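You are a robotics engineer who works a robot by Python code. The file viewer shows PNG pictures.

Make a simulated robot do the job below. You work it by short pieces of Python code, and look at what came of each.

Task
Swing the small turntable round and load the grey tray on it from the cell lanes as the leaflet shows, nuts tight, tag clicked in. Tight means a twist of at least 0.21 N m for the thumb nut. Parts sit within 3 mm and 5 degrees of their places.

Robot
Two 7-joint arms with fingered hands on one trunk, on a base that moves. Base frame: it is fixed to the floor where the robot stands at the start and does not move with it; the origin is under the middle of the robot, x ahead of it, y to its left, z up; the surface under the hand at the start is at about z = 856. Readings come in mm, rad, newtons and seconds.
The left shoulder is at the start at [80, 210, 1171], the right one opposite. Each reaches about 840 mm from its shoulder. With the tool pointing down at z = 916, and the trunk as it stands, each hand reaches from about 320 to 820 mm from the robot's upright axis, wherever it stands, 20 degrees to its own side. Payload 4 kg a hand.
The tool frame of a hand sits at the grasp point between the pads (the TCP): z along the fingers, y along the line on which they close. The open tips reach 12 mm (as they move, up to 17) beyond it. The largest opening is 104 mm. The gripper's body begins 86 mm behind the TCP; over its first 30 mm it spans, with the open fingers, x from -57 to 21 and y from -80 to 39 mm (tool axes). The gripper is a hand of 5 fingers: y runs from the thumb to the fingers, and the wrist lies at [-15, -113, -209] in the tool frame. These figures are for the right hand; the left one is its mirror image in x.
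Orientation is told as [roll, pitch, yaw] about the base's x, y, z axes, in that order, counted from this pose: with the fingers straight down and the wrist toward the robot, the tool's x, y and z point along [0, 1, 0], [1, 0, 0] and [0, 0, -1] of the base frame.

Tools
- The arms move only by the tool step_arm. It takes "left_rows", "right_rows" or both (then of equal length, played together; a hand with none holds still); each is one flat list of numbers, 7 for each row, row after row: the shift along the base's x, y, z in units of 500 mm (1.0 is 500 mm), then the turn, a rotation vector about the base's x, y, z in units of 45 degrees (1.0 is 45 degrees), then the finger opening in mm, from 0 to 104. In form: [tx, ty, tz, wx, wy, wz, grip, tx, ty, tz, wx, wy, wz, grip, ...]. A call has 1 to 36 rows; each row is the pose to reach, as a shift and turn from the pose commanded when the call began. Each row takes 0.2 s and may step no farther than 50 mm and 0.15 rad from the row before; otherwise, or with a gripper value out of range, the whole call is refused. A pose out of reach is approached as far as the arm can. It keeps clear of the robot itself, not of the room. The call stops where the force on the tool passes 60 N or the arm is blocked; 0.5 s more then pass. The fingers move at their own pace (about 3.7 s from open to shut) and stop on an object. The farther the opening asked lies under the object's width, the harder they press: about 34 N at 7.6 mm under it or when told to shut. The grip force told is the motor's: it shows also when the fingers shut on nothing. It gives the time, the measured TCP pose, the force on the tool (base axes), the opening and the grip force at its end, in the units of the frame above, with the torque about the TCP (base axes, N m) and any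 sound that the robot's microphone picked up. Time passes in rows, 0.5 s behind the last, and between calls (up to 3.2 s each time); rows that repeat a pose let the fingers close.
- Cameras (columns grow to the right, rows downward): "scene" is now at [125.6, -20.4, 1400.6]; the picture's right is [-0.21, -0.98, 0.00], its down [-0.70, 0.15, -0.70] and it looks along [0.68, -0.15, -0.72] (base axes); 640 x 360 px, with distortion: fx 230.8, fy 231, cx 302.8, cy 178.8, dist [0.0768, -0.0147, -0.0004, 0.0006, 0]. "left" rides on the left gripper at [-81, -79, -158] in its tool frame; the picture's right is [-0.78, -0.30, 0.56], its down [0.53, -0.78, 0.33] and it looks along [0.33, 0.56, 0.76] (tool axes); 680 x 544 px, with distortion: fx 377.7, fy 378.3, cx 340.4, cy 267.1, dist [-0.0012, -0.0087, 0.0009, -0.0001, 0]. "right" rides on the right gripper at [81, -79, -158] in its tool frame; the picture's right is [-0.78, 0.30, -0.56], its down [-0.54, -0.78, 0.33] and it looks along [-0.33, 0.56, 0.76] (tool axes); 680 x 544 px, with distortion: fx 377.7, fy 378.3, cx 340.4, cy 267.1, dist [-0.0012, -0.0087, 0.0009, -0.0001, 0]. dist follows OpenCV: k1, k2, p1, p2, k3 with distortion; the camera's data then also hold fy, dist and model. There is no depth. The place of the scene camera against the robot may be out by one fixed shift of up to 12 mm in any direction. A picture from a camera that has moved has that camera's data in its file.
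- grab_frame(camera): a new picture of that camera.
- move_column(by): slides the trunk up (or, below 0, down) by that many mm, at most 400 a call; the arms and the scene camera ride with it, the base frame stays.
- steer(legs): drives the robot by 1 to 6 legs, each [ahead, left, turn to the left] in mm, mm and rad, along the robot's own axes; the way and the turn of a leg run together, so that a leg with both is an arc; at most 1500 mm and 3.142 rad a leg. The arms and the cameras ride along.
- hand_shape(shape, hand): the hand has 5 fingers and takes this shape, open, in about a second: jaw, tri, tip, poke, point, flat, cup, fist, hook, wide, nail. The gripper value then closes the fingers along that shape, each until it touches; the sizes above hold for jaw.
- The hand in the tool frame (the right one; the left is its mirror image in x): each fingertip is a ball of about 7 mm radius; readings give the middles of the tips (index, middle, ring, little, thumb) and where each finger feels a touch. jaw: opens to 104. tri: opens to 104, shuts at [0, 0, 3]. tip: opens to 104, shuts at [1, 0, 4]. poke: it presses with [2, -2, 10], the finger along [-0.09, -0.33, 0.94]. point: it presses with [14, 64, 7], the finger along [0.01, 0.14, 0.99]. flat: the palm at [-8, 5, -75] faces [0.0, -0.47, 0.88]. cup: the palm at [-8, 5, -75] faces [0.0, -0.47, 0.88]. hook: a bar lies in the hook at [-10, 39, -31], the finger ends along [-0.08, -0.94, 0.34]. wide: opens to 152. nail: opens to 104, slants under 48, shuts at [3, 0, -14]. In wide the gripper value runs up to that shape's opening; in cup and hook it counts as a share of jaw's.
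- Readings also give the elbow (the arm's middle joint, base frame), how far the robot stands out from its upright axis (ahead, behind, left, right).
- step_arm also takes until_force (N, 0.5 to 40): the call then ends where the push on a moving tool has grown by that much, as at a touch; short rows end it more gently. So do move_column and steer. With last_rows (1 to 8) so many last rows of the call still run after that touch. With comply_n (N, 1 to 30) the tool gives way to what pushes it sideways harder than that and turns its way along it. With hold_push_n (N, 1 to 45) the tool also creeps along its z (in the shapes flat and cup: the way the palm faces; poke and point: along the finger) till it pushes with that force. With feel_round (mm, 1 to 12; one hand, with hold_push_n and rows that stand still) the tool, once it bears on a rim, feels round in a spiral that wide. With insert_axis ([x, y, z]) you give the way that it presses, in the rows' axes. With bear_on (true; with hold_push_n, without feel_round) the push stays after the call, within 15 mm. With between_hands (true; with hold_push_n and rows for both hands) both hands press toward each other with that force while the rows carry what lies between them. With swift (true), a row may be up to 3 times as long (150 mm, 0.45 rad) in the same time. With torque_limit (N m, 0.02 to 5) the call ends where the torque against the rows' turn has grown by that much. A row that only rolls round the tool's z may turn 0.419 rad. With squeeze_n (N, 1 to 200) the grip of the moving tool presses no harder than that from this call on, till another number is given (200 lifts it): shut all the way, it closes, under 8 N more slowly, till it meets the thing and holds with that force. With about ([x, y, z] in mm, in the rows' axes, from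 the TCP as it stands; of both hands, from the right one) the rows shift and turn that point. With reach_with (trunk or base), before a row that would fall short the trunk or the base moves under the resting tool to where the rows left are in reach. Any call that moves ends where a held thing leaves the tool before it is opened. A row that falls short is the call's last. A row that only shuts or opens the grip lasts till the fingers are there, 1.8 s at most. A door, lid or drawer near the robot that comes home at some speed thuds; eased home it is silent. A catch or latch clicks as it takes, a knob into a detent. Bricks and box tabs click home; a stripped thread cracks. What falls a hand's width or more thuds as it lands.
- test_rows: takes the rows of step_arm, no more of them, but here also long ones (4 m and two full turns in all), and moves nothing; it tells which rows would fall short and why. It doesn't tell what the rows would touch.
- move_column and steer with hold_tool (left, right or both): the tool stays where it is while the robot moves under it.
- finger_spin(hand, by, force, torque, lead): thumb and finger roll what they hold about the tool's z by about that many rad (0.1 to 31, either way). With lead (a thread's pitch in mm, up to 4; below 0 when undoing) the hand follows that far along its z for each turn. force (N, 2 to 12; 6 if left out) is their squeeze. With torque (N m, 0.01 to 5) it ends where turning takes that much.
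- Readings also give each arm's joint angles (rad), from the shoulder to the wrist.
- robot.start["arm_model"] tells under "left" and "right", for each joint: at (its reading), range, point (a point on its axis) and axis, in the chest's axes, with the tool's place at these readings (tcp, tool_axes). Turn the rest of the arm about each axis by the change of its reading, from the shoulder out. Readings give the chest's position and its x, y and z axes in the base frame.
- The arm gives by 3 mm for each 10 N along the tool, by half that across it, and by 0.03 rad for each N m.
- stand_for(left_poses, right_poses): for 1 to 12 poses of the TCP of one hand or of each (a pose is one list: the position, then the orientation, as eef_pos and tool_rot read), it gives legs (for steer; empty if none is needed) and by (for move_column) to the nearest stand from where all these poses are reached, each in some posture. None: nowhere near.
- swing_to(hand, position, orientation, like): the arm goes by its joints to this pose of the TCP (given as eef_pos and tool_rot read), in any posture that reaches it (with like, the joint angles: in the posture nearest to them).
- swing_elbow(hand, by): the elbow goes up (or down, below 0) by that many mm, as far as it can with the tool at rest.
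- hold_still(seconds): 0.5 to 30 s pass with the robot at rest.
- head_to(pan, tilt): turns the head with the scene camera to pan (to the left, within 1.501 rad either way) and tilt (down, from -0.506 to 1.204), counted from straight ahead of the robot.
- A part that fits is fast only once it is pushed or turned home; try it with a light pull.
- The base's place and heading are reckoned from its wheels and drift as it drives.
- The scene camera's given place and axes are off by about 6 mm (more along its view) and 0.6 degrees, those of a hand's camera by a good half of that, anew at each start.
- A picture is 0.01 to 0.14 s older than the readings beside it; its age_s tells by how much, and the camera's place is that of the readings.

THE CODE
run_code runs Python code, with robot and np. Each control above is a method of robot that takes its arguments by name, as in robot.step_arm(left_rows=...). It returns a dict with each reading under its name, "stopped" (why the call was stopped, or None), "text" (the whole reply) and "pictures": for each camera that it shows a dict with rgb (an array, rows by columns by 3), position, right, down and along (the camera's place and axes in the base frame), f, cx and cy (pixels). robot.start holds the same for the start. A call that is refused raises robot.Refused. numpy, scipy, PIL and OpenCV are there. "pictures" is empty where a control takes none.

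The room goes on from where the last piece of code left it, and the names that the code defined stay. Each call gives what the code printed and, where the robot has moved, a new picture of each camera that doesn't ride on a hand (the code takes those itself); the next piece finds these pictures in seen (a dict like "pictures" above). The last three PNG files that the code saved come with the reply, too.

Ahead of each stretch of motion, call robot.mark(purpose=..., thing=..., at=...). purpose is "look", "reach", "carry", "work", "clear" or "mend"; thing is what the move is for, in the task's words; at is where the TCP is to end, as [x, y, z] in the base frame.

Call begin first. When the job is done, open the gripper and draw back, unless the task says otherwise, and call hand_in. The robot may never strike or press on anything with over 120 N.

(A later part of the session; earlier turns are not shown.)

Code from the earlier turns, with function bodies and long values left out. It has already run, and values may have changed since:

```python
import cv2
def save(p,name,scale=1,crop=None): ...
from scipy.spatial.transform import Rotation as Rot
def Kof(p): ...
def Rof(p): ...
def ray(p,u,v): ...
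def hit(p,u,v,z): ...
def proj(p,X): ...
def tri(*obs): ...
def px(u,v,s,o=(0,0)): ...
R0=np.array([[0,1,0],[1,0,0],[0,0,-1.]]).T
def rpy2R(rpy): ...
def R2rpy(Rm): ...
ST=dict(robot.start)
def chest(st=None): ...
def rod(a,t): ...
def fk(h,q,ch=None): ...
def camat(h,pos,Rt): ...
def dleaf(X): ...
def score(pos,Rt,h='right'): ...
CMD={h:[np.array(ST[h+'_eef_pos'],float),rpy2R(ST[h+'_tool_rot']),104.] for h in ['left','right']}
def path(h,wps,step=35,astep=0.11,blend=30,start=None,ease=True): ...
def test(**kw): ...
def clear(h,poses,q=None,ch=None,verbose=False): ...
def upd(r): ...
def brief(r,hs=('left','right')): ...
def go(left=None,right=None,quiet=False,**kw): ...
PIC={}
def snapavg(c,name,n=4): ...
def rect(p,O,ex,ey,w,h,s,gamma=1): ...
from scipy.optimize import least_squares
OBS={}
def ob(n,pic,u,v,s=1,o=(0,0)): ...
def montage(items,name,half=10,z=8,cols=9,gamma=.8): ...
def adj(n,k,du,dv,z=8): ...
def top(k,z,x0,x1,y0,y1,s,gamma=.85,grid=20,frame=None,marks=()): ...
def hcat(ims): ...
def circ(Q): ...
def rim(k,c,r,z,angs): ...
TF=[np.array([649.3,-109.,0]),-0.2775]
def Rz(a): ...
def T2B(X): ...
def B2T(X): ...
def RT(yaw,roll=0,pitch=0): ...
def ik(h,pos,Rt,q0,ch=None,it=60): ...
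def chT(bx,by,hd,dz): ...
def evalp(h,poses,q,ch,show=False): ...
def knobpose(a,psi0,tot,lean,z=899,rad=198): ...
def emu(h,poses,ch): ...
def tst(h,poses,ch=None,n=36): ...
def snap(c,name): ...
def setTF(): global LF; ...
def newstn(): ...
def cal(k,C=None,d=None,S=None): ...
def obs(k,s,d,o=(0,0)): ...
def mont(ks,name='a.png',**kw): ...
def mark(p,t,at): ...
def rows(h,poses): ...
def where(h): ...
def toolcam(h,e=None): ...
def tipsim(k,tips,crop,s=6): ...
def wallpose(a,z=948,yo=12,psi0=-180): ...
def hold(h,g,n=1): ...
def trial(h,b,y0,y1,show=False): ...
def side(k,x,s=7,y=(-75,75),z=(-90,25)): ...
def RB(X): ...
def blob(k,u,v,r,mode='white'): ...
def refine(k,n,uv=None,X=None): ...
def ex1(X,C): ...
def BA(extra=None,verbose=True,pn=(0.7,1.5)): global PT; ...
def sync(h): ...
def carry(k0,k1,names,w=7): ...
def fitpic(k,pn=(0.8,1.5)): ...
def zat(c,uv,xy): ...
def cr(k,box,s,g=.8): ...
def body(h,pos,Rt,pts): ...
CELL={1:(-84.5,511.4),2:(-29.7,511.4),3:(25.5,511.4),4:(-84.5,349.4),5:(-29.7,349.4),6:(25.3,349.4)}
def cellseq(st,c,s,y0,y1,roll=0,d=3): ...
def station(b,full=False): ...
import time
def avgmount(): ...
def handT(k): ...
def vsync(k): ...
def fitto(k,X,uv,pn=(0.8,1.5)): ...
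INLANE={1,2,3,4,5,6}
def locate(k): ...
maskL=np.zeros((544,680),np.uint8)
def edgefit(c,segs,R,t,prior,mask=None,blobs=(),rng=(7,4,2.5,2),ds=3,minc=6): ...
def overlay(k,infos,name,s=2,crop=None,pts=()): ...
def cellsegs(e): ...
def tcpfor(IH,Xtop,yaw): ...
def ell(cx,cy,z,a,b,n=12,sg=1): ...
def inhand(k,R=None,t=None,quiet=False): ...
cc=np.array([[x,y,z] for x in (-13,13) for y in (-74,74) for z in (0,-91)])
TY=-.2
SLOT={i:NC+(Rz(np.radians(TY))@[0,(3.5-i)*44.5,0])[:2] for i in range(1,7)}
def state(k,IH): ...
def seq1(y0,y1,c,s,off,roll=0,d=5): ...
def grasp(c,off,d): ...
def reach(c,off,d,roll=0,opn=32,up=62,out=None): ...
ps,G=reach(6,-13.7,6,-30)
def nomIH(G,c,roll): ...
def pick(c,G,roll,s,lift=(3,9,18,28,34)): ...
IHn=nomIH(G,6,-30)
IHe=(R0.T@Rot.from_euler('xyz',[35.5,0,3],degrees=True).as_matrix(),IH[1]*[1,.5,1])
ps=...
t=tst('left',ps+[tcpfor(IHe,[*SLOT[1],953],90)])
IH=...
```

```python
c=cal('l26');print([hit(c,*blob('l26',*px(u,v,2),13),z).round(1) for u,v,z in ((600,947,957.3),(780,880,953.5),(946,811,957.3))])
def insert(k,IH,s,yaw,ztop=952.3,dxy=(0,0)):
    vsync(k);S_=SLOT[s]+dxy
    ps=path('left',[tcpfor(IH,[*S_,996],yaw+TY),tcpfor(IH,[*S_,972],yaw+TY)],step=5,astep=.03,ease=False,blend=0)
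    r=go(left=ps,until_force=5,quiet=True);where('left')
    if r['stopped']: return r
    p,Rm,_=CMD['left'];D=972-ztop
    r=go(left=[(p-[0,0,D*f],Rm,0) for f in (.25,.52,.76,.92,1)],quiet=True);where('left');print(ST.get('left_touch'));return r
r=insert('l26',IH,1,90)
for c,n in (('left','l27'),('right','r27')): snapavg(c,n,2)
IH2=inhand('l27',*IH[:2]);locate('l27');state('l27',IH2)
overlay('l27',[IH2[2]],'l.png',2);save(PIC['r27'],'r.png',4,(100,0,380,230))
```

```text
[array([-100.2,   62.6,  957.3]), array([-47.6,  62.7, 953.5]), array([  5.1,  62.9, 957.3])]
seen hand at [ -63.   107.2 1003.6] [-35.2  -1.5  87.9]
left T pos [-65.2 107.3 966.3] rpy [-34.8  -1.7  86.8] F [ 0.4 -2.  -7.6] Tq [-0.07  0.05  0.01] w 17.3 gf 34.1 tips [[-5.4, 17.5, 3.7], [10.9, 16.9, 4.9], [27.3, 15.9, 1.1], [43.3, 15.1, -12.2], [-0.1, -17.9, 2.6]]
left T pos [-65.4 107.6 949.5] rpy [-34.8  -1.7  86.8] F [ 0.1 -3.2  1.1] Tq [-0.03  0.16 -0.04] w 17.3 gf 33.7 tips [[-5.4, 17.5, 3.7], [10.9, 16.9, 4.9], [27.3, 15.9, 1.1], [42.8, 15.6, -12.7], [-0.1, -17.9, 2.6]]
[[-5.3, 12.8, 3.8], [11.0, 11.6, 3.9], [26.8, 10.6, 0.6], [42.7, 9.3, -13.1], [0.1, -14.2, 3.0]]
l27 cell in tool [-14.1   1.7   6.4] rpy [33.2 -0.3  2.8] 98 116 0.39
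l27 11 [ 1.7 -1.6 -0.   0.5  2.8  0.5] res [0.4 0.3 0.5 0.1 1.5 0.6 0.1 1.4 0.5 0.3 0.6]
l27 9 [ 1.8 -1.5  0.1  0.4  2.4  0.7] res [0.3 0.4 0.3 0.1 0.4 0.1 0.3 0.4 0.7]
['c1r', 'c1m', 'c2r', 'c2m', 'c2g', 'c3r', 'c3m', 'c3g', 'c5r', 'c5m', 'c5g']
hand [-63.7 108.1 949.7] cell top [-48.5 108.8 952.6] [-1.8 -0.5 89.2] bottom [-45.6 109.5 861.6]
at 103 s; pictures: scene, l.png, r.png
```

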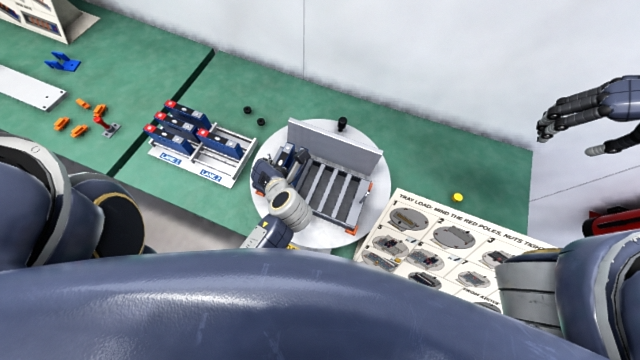

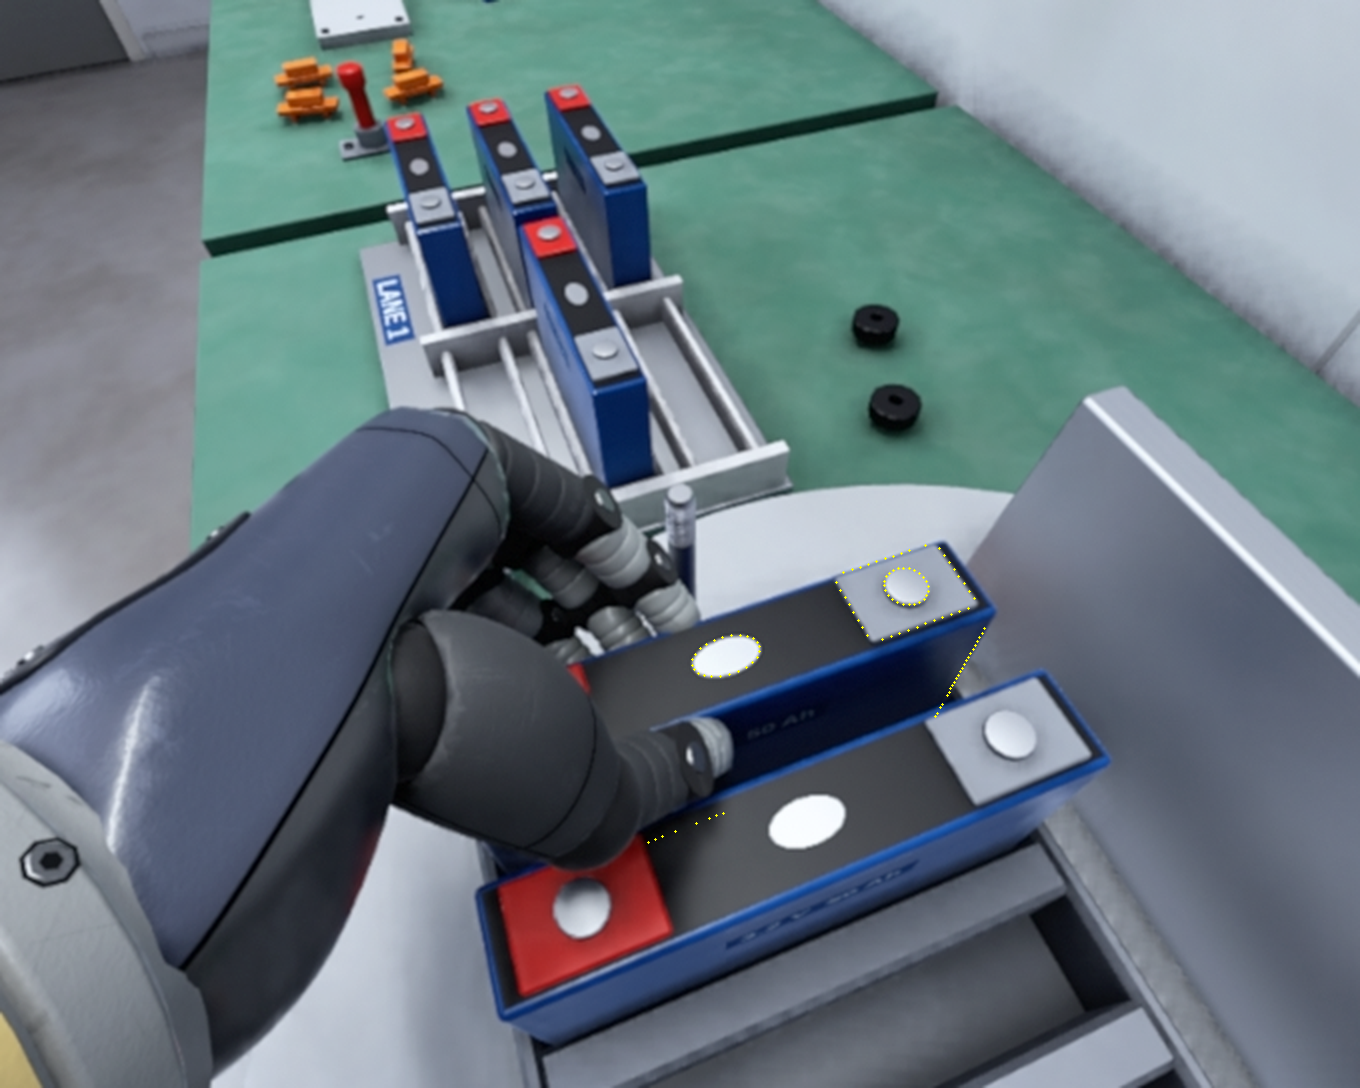

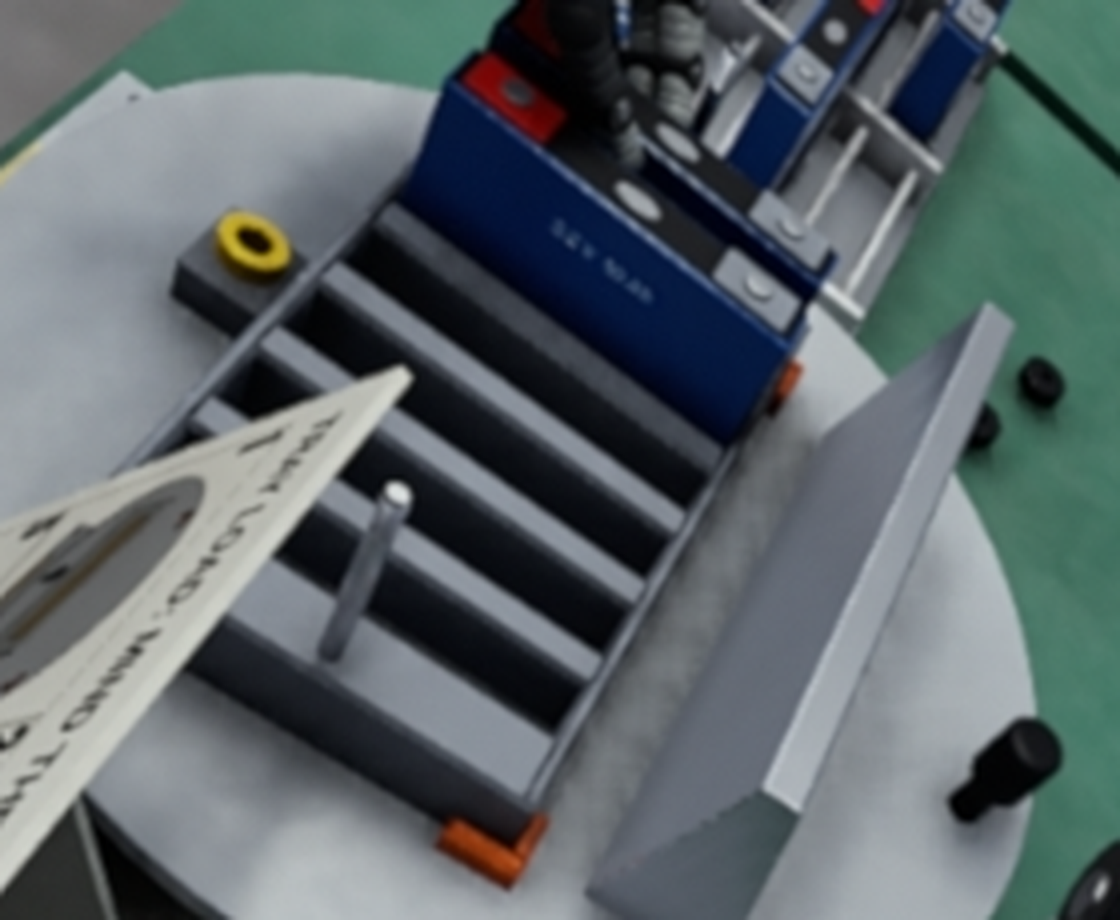

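```python
def reach(c,off,d,roll=0,opn=28,out=(0,0,62)):
    G=grasp(c,off,d);p,Rm,_=CMD['left'];e=np.degrees(R2rpy(Rz(-TF[1])@Rm));a=p+Rz(TF[1])@np.array(out,float);b=T2B(G+[0,0,105]);m=(a+b)/2;m[2]=1045
    return [(p,Rm,opn)]+path('left',[(p+(a-p)*.3,None,opn,9),(a,None,opn,25),(m,RT(e[2]/2,(roll+e[0])/2),40),(b,RT(0,roll),40),(T2B(G+[0,0,34]),None,None,28)],start=[p,Rm,opn],step=38,astep=.13,blend=40),G
def carrypath(IHe,c,s,yaw,start=None,zt=1096):
    st=start or CMD['left'];my=(CELL[c][1]+SLOT[s][1])/2
    return path('left',[(np.r_[st[0][:2],1038],),tcpfor(IHe,[(CELL[c][0]-49)/2,max(my,225),zt+2],yaw*.5),tcpfor(IHe,[*SLOT[s],zt],yaw),(*tcpfor(IHe,[*SLOT[s],1010],yaw),None,26)],start=st,step=36,astep=.13,blend=35)
def chain(ps,G,c,s,yaw,roll=0):
    IHn=nomIH(G,c,roll);g=(T2B(G),RT(0,roll),0);full=ps+[g]+carrypath(IHn,c,s,yaw,start=g)+[(*tcpfor(IHn,[*SLOT[s],952],yaw),0)]
    return tst('left',ps)[:200],tst('left',full)[:200]
ps,G=reach(1,2,6,out=(-22,0,62));t=chain(ps,G,1,3,-90);print(len(ps),t)
if all(x.startswith('every') for x in t):
    mark('reach','cell',T2B(G))
    r=go(left=ps,quiet=True);where('left');print(B2T(ST['left_elbow']),ST['left_joint angles'],r.get('heard'))
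    snapavg('left','l28',3);locate('l28');vsync('l28');save(PIC['l28'],'l.png',1)
```

```text
22 ('every row is in reach', 'every row is in reach')
left T pos [-85.7 507.4 930.4] rpy [-0.2  0.  -0.1] F [-0.2  0.6 -0.3] Tq [-0.02 -0.03  0.01] w 39.7 gf 0.1 tips [[-5.8, 27.7, 4.3], [10.4, 28.1, 4.3], [27.8, 27.1, -0.2], [41.5, 28.5, -12.0], [1.5, -28.0, 3.2]]
[-287.73   240.778 1082.3  ] [0.756, 0.536, 0.257, 1.18, 0.483, -1.494, -1.241] None
l28 6 [-1.7  0.3  0.5 -0.2 -0.4  0. ] res [0.5 1.  0.5 0.7 0.7 0.9]
['c1m', 'c2g', 'c3m', 'c3g', 'c5r', 'c5m']
seen hand at [-84.3 508.1 931.1] [-0.2  0.  -0.1]
at 110 s; pictures: scene, l.png
```

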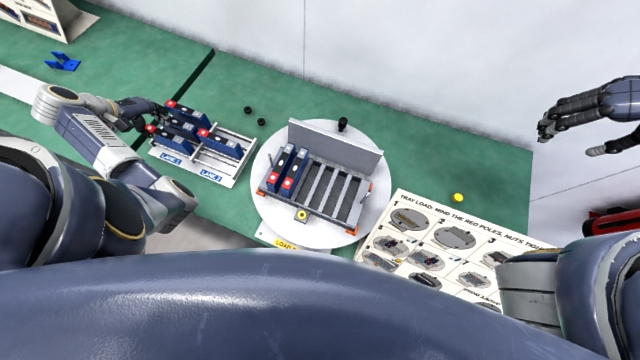

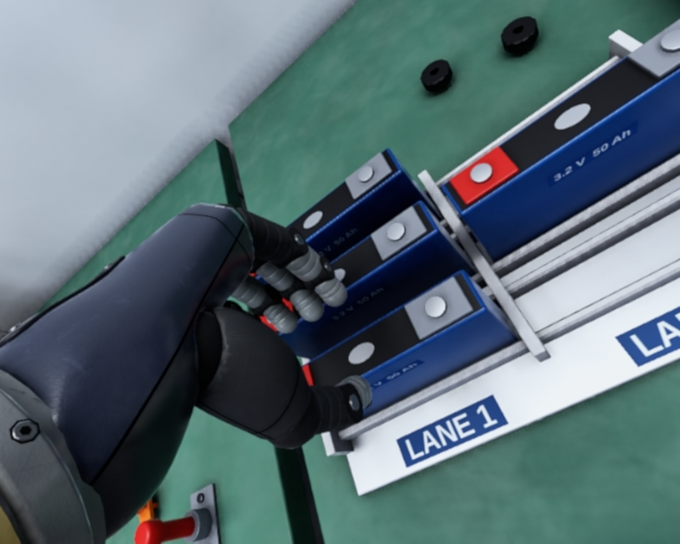

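```python
def carrypath(IHe,c,s,yaw,start=None,zt=1096):
    st=start or CMD['left'];my=(CELL[c][1]+SLOT[s][1])/2
    return path('left',[(st[0]+[0,0,18],None,None,9),(np.r_[st[0][:2],1040],),tcpfor(IHe,[(CELL[c][0]-49)/2,max(my,225),zt+2],yaw*.5),tcpfor(IHe,[*SLOT[s],zt-14],yaw),(*tcpfor(IHe,[*SLOT[s],1010],yaw),None,24)],start=st,step=36,astep=.13,blend=30)
pick(1,G,0,3,lift=None);IHn=nomIH(G,1,0)
ps=carrypath(IHn,1,3,-90);t=tst('left',ps);print(t,np.array([B2T(p[0]) for p in ps]).round().T)
if t.startswith('every') and ST['left_grip_force']>25:
    r=go(left=ps,quiet=True);where('left');print(B2T(ST['left_elbow']),ST['left_joint angles'])
    for c,n in (('left','l29'),('right','r29')): snapavg(c,n,2)
    IH=inhand('l29',*IHn);state('l29',IH);overlay('l29',[IH[2]],'l.png',2)
```

```text
left T pos [-86.5 509.  895.2] rpy [-0.2  0.  -0.5] F [ 1.2 -0.1  0.5] Tq [-0.04  0.02 -0.18] w 19.7 gf 33.7 tips [[-3.0, 17.4, 3.8], [11.5, 18.1, 4.2], [27.9, 18.0, -0.4], [42.1, 15.3, -12.5], [0.5, -17.0, 1.8]]
[[-3.2, 14.2, 4.1], [11.0, 14.4, 4.0], [27.7, 14.6, 0.0], None, [0.6, -13.1, 1.9]]
every row is in reach [[ -85.  -84.  -84.  -85.  -85.  -84.  -83.  -80.  -78.  -76.  -74.  -71.  -69.  -67.  -64.  -62.  -59.  -57.  -55.  -52.  -51.  -51.  -51.  -51.]
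 [ 509.  509.  509.  509.  509.  505.  481.  447.  413.  379.  345.  311.  277.  242.  207.  173.  138.  103.   68.   36.   22.   19.   19.   19.]
 [ 900.  910.  930.  964.  999. 1030. 1046. 1053. 1060. 1068. 1075. 1082. 1089. 1090. 1088. 1086. 1084. 1081. 1079. 1075. 1060. 1039. 1016. 1004.]]
left T pos [ -52.9   19.2 1001.5] rpy [ -0.2   0.1 -90. ] F [-0.3 -0.6 -8.4] Tq [-0.03 -0.05  0.01] w 16.5 gf 33.9 tips [[-12.2, 15.5, 3.6], [10.2, 16.3, 2.5], [28.3, 16.3, -0.6], [42.1, 15.3, -12.5], [-2.5, -19.9, 2.3]]
[-287.502  256.753 1092.3  ] [0.646, 0.564, -1.201, 1.759, 1.133, -1.606, -1.009]
l29 cell in tool [ 1.9 -1.  -5.8] rpy [ 4.8  0.8 -1.2] 75 112 0.47
hand [ -52.6   19.2 1001.1] cell top [ -50.6   20.2 1007. ] [  4.7   0.9 -91.2] bottom [-43.2  21.5 916.3]
at 119 s; pictures: scene, l.png
```

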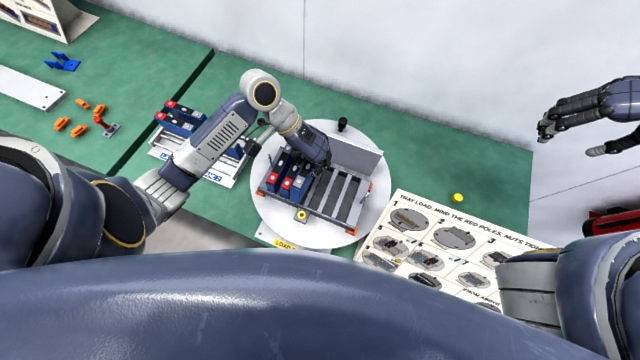

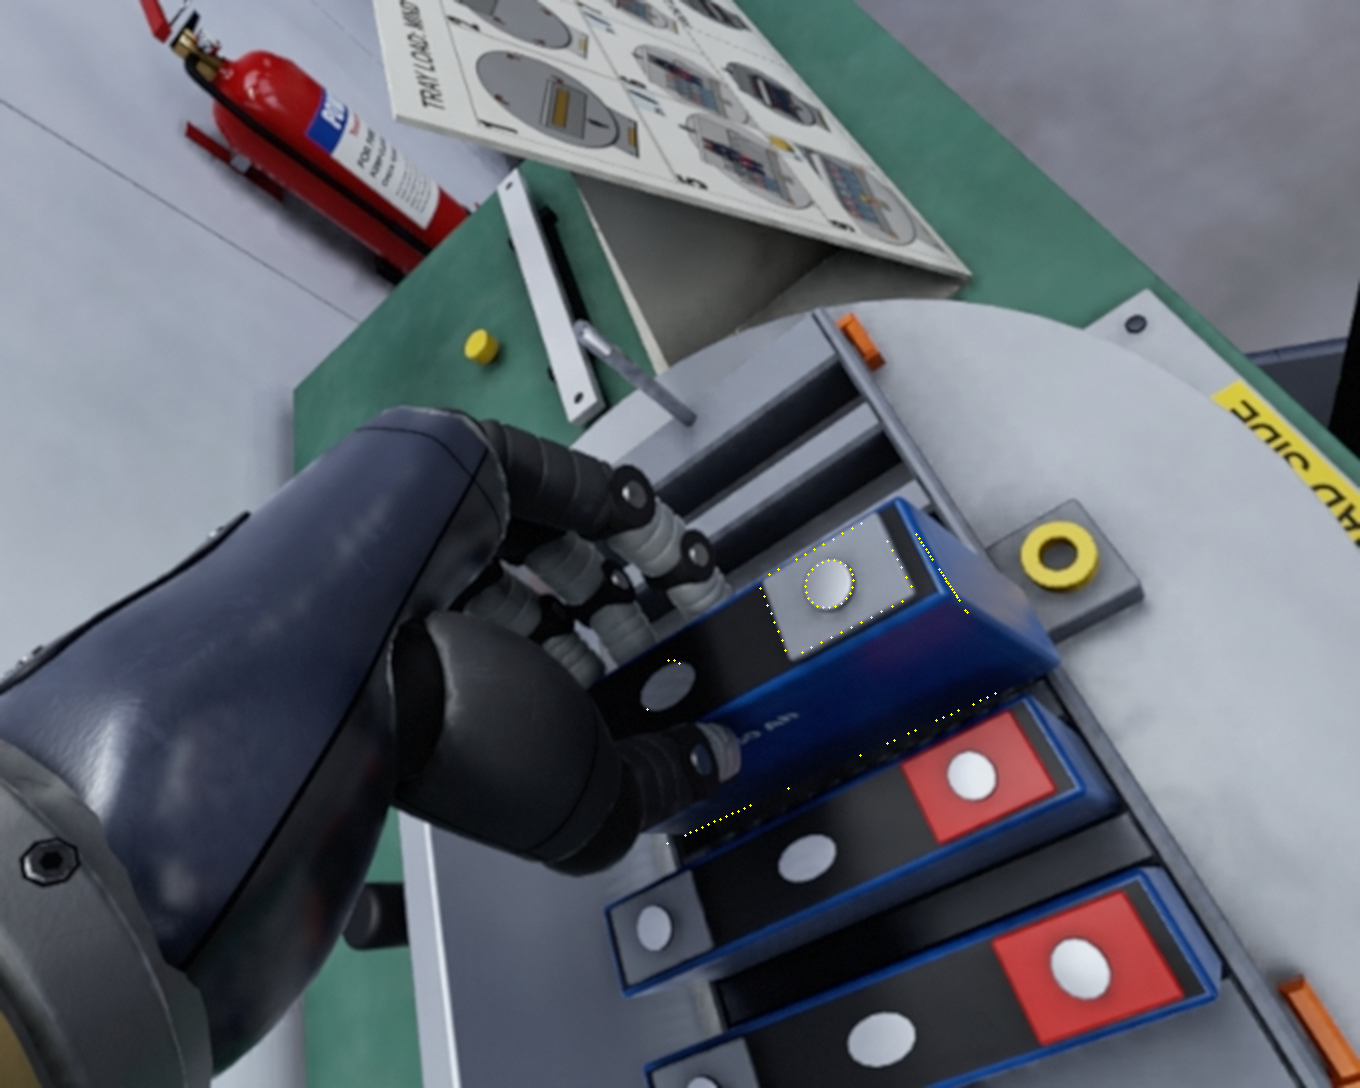

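```python
def inhand(k,R=None,t=None,rolls=(-8,-4,0,4,8),yaws=(-3,0,3),pts=None):
    c=toolcam('left');c['rgb']=PIC[k]['rgb'];Ri=R0.T if R is None else R;ti=np.array([1,0,-4.5]) if t is None else t;best=None;bl=[]
    if pts:
        MP=dict(vent=(0,0,.4),pole=(0,-52,4.2),tn=(-12.6,-73.4,-1),tf=(12.6,-73.4,-1),bn=(-12.8,-73.6,-90.6))
        X=np.array([MP[n] for n in pts]);U=np.array([px(*pts[n],2) for n in pts])
        x=least_squares(lambda x:np.r_[(proj(c,(X@cv2.Rodrigues(np.radians(x[3:]))[0].T+x[:3])@Ri.T+ti)-U).ravel()/.7,x/[1.5,3,1.5,8,3,4]],np.zeros(6)).x
        ti=ti+Ri@x[:3];Ri=Ri@cv2.Rodrigues(np.radians(x[3:]))[0];rolls=yaws=(0,)
    for dr_ in rolls:
      for dy in yaws:
        R=Ri@Rot.from_euler('xz',[dr_,dy],degrees=True).as_matrix();e=1 if (R.T@(c['position']-ti))[1]<-74 else -1
        o=edgefit(c,cellsegs(e)+ell(0,0,.4,5.4,9.3)+ell(0,-52,4.2,5.8,5.8),R,ti,np.array([2,2,1.,3,3,3.]),maskL,(),rng=(3,2.5,2) if pts else (6,4,2.5,2),ds=2.5,minc=4)
        sc=(np.linalg.norm(o[2]['uv']-o[2]['m'],axis=1)<.7).sum()
        if best is None or sc>best[0]: best=(sc,o)
    R,t,inf=best[1];inf['sc']=best[0];print(k,'cell in tool',t.round(1),'rpy',Rot.from_matrix(R0@R).as_euler('xyz',degrees=True).round(1),best[0],inf['n'],round(inf['med'],2));return R,t,inf
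t0=time.time();a=inhand('l29',*IHn);print(time.time()-t0)
IH=inhand('l29',*IHn,pts=dict(vent=(667,686),pole=(829,584),tn=(941,597),tf=(900,497),bn=(1060,660)))
obs('l29',2,dict(scrR=(1135,323),SK=(1059,553),tag=(478,345),barL=(578,398),SR=(581,327),lfTL=(394,118),lfBL=(973,274),tabFR=(294,391)))
fitpic('l29');state('l29',IH)
hcat([overlay('l29',[IH[2]],None,3,(270,220,590,480)),top('l29',895,-140,50,-100,160,3.9,grid=10)]).save('a.png')
c=cal('l29');print([hit(c,*blob('l29',*px(u,v,2),13),z).round(1) for u,v,z in ((972,775,957.3),(807,858,953.5),(653,927,957.3),(1080,969,957.3),(881,1038,953.5))])
```

```text
l29 cell in tool [-0.6 -2.1 -4.1] rpy [-5.4 -0.  -3.8] 126 167 0.34
0.6708574295043945
l29 cell in tool [-0.5 -2.  -4. ] rpy [-5.4 -0.  -3.8] 124 164 0.36
l29 8 [-2.7 -0.4 -0.4 -0.3  1.8  0.9] rms 0.98
hand [ -51.1   18.5 1002.9] cell top [ -51.6   20.5 1006.9] [ -5.6   0.2 -93.9] bottom [-60.4  21.3 916.3]
[array([-99.7,  61.5, 957.3]), array([-47.5,  61.8, 953.5]), array([  6. ,  61.7, 957.3]), array([-100.8,  106.7,  957.3]), array([-48.7, 106.5, 953.5])]
at 119 s; pictures: a.png
```

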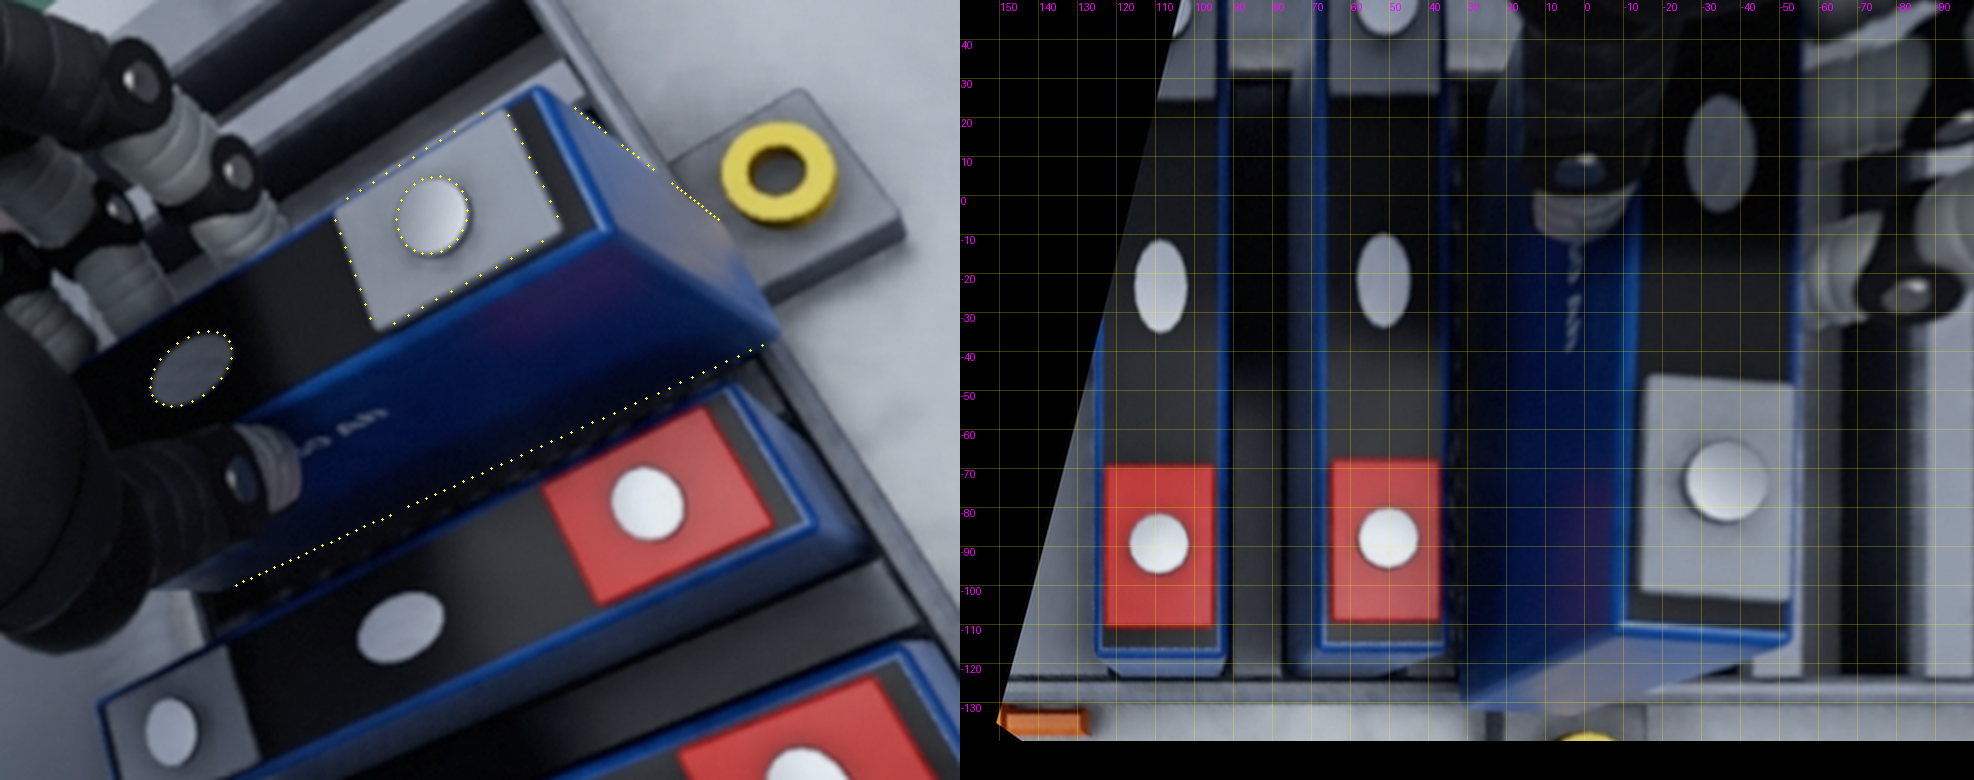

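```python
for n,(u,v) in dict(p2r=(972,775),p2m=(807,858),p2g=(653,927)).items(): OBS.setdefault(n,{})['l29']=blob('l29',*px(u,v,2),13)
for n,(u,v) in dict(p2r=(600,947),p2m=(780,880),p2g=(946,811)).items(): OBS[n]['l26']=blob('l26',*px(u,v,2),13)
obs('l26',2,dict(scrL=(290,1033),nut1=(869,381),nut2=(884,461)));obs('l21',2,dict(SK=(706,1052),nut1=(941,128),nut2=(971,220)));obs('l22',2,dict(SK=(640,1042),nut1=(972,53),SL=(577,453)));obs('l27',2,dict(SL=(680,494),nut1=(877,318),nut2=(896,399)));obs('l24',2,dict(nut2=(764,514)));obs('l18',2,dict(nut1=(626,338),nut2=(748,282)))
BA(ex1,verbose=['SL','SR','SK','TNL','TFL','TFR','TNR','tag','nut1','nut2','barL','c2m','c3m','c5m','lfTL','p2r','p2m','p2g'])
IH=inhand('l29',*IH[:2],rolls=(0,),yaws=(0,1.5));state('l29',IH)
PIC['r29']['d']=PIC['r17']['d'];carry('r17','r29',['scrR','tag','nut1','SK','lfTL','barL']);fitpic('r29')
p,Rm=handT('l29');Rc=Rm@IH[0];tc=p+Rm@IH[1]
hcat([cr('l29',(310,300,550,440),4.2,.45),overlay('r29',[],None,5,(140,0,330,160),proj(cal('r29'),cc@Rc.T+tc))]).save('a.png')
top('l21',895,-140,50,-100,160,5,grid=10).save('b.png')
```

```text
l0 0.31 d0.4 ; l13 0.32 d0.7 hSb[-0.  -1.4]; l16 0.19 d0.7 ; l17 0.17 d1.0 ; l18 0.24 d1.1 ; l19 0.30 d0.5 ; l2 0.21 d0.5 ; l21 0.30 d0.5 ; l22 0.30 d0.6 ; l23 0.35 d0.3 ; l24 0.17 d0.4 ; l25 0.14 d0.3 ; l26 0.21 d0.3 ; l27 0.27 d1.0 ; l28 0.31 d1.2 ; l29 0.15 d1.0 ; l3 0.45 d0.8 wTRf[0.1 1.3]; l4 0.08 d0.7 ; l6 0.27 d0.7 ; l7 0.15 d0.9 ; r0 0.32 d0.4 ; r1 0.37 d0.2 ; r10 0.09 d0.5 ; r13 0.25 d0.8 ; r16 0.61 d0.7 SL[ 1.7 -1.9] SLb[-1.3  0. ]; r17 0.24 d0.8 ; r2 0.43 d0.9 ; r21 0.13 d0.7 ; r7 0.32 d0.7 ; r9 0.20 d0.9 ; s0 0.34 d0.3 c6g[-1.6 -0.6]; s1 0.29 d0.2 ; s13 0.27 d0.1 ; s16 0.36 d0.6 ; s2 0.34 d0.3 ; s7 0.30 d0.5 
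{'scene': array([  5. ,  16. , -11. , -16. ,   9. ,  -0.1]), 'left': array([ 4.3, -2.7, -4.8, -0. ,  0. ,  1.1]), 'right': array([2.3, 0.4, 8.4, 0.8, 2.4, 0.6])} sd [0.4 0.4 0.6 0.8 0.8 0.8 0.6 0.6 0.7 1.1 0.9 1. ] [ 651.659 -110.314   -0.277]
lfTL [ -50.3 -193.3 1064.8]; nut2 [140.6 293.8 816.6]; nut1 [168.6 367.5 816.4]; c5m [-29.3 349.4 899.7]; tag [ 126.  -440.7  818.4]; c2m [-28.8 511.2 899.7]; c3m [ 26.  511.1 899.7]; SL [-48.3 142.1 979.2]; SR [ -49.8 -149.8  978.5]; SK [-150.1   -3.1  885.7]; TNL [-128.6  152.   894. ]; TFL [ 31.3 151.4 894. ]; TFR [  33.2 -157.6  892.2]; TNR [-128.3 -160.7  892.6]; barL [  45.3 -298.7  823.8]; p2r [-100.    62.4  957.5]; p2m [-47.8  62.6 952.7]; p2g [  4.3  62.7 957.7]
l29 cell in tool [-0.2 -2.1 -3. ] rpy [-5.4  0.  -3.9] 128 167 0.33
hand [ -51.3   19.1 1002.1] cell top [ -51.5   21.2 1005.1] [ -5.6   0.1 -93.9] bottom [-60.3  21.9 914.5]
r29 6 [ 0.2  0.2  0.8 -0.2  0.4 -1.5] rms 0.17
at 119 s; pictures: a.png, b.png
```

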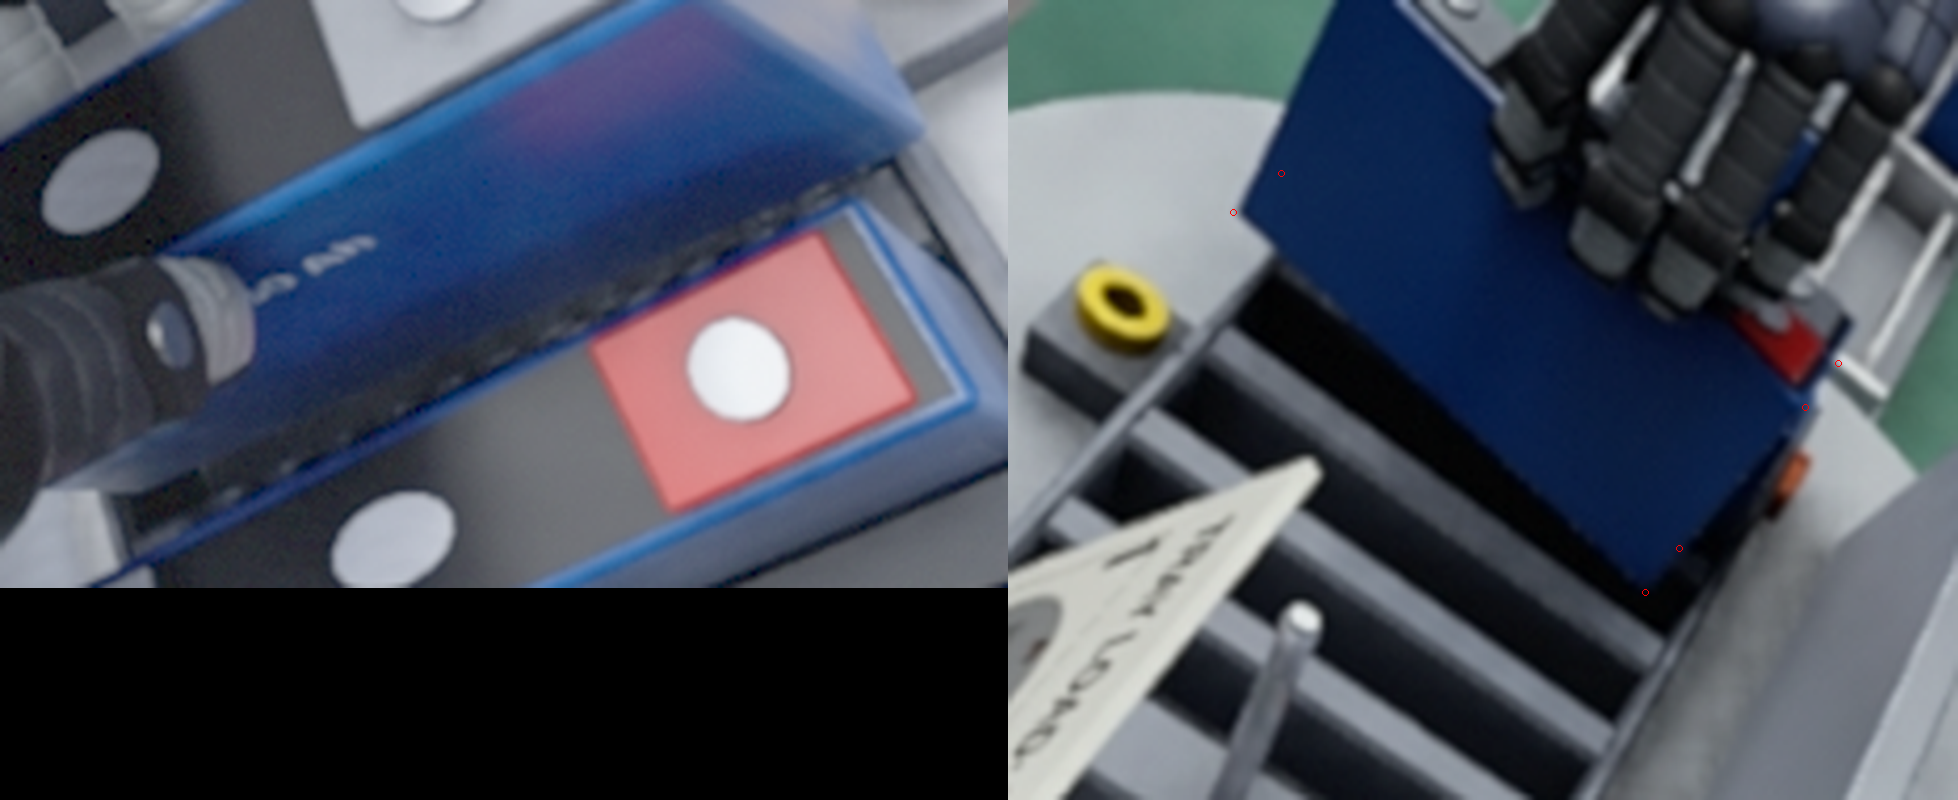

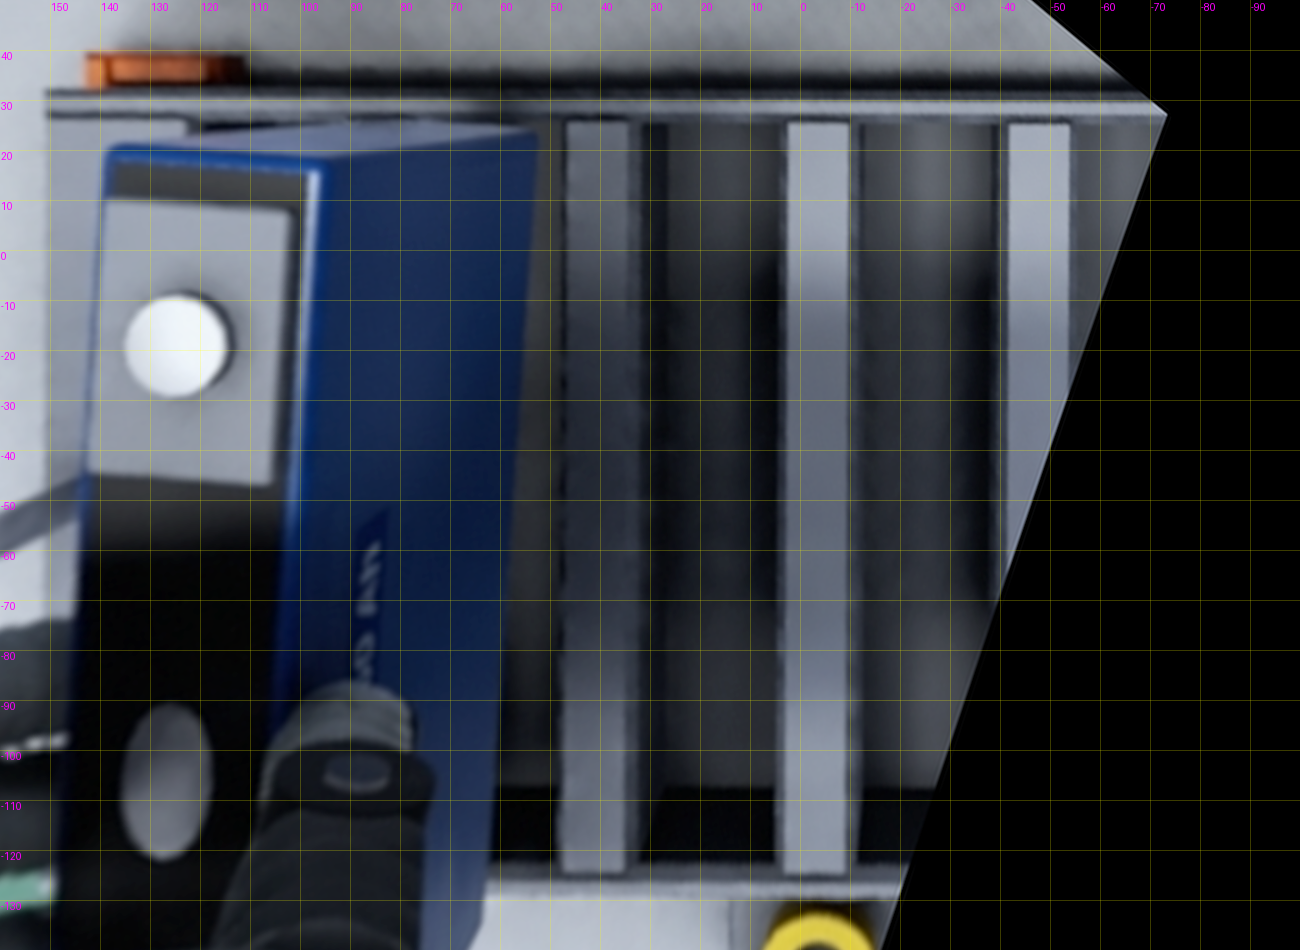

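```python
NC=np.array([-49.0,-3.4]);SLOT={i:NC+(Rz(np.radians(TY))@[0,(3.5-i)*44.5,0])[:2] for i in range(1,7)}
CELL.update({i:tuple((PT['c%dm'%i]+(PT['c%dr'%i]+PT['c%dg'%i])/2)[:2]/2) for i in (2,3,5)});print(CELL)
def grasp(c,off,d): return np.r_[CELL[c],899.5-d]-[0,off,0]
def nomIH(G,c,roll):
    Rm=rpy2R(np.radians([roll,0,0]));return Rm.T,Rm.T@(np.r_[CELL[c],899.5]-G)
r=insert('l29',IH,3,-90,ztop=951.5,dxy=(0,.4))
for c,n in (('left','l30'),('right','r30')): snapavg(c,n,2)
hcat([cr('l30',(200,150,680,544),2),cr('r30',(140,0,330,160),5)]).save('a.png')
```

```text
{1: (-84.5, 511.4), 2: (np.float64(-29.09045570567135), np.float64(511.35362763638955)), 3: (np.float64(25.85944122811874), np.float64(511.0761172113942)), 4: (-84.5, 349.4), 5: (np.float64(-29.393450465892613), np.float64(349.4166585179937)), 6: (25.3, 349.4)}
seen hand at [ -51.3   19.1 1002.1] [ -0.1   0.  -90. ]
STOPPED stopped in row 8 (left hand): the force on the tool changed by as much as was asked; the commanded pose now lies on the row's line, as far along as the tool got
left T pos [-48.   17.1 984.1] rpy [  5.   -0.3 -86.3] F [ 0.2 -0.6 -6.3] Tq [-0.02  0.09 -0.06] w 16.5 gf 34.3 tips [[-9.5, 16.5, 3.6], [9.3, 15.9, 3.0], [26.5, 15.5, -0.4], [42.1, 15.3, -12.5], [-2.5, -19.4, 3.4]]
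at 121 s; pictures: scene, a.png
```

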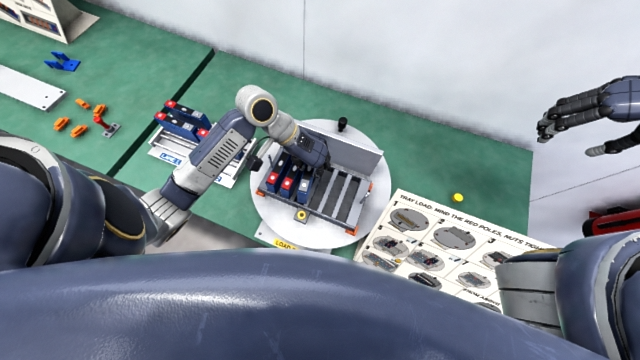

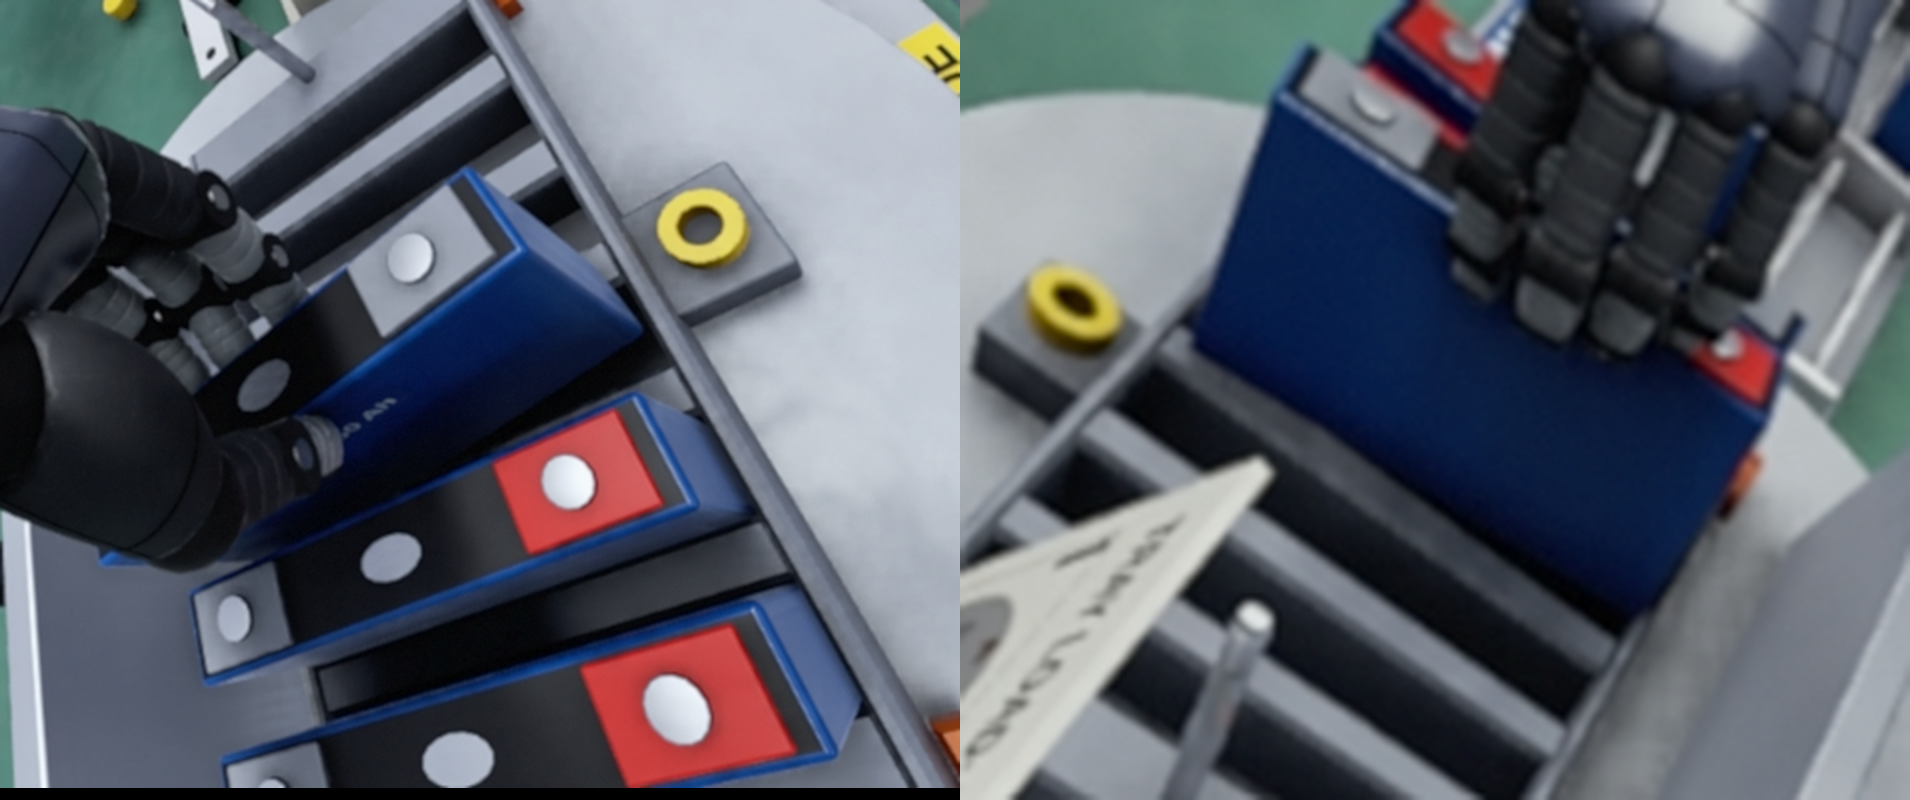

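```python
def locate2(k,extra={}):
    X=[];U=[];c=cal(k)
    for n in [n for n in PT if n[0]=='p' and n[1].isdigit()]:
        uv=proj(c,PT[n])[0]
        if not(15<uv[0]<665 and 15<uv[1]<530) or maskL[int(uv[1]),int(uv[0])]: continue
        b=refine(k,n)
        if b and np.hypot(*(b-uv))<6: X.append(PT[n]);U.append(b)
    for n,uv in extra.items(): X.append(PT[n]);U.append(px(*uv,2))
    if len(X)>1: fitto(k,X,U)
IH=inhand('l30',*IH[:2],pts=dict(vent=(664,685),pole=(811,558),tn=(922,549),tf=(867,467),bn=(1043,628)))
locate2('l30',dict(SK=(1100,525),barL=(611,352)));state('l30',IH)
overlay('l30',[IH[2]],'l.png',2)
```

```text
l30 cell in tool [ 1.  -0.9 -2.4] rpy [-5.4  1.2  4. ] 147 158 0.26
l30 5 [-0.3 -0.2  0.1 -0.2  0.1 -0.4] res [0.2 0.3 0.3 0.4 0.4]
hand [-47.4  17.8 983.9] cell top [-46.7  18.8 986.3] [ -0.3   0.5 -82.2] bottom [-47.3  19.5 895.3]
at 121 s; pictures: l.png
```

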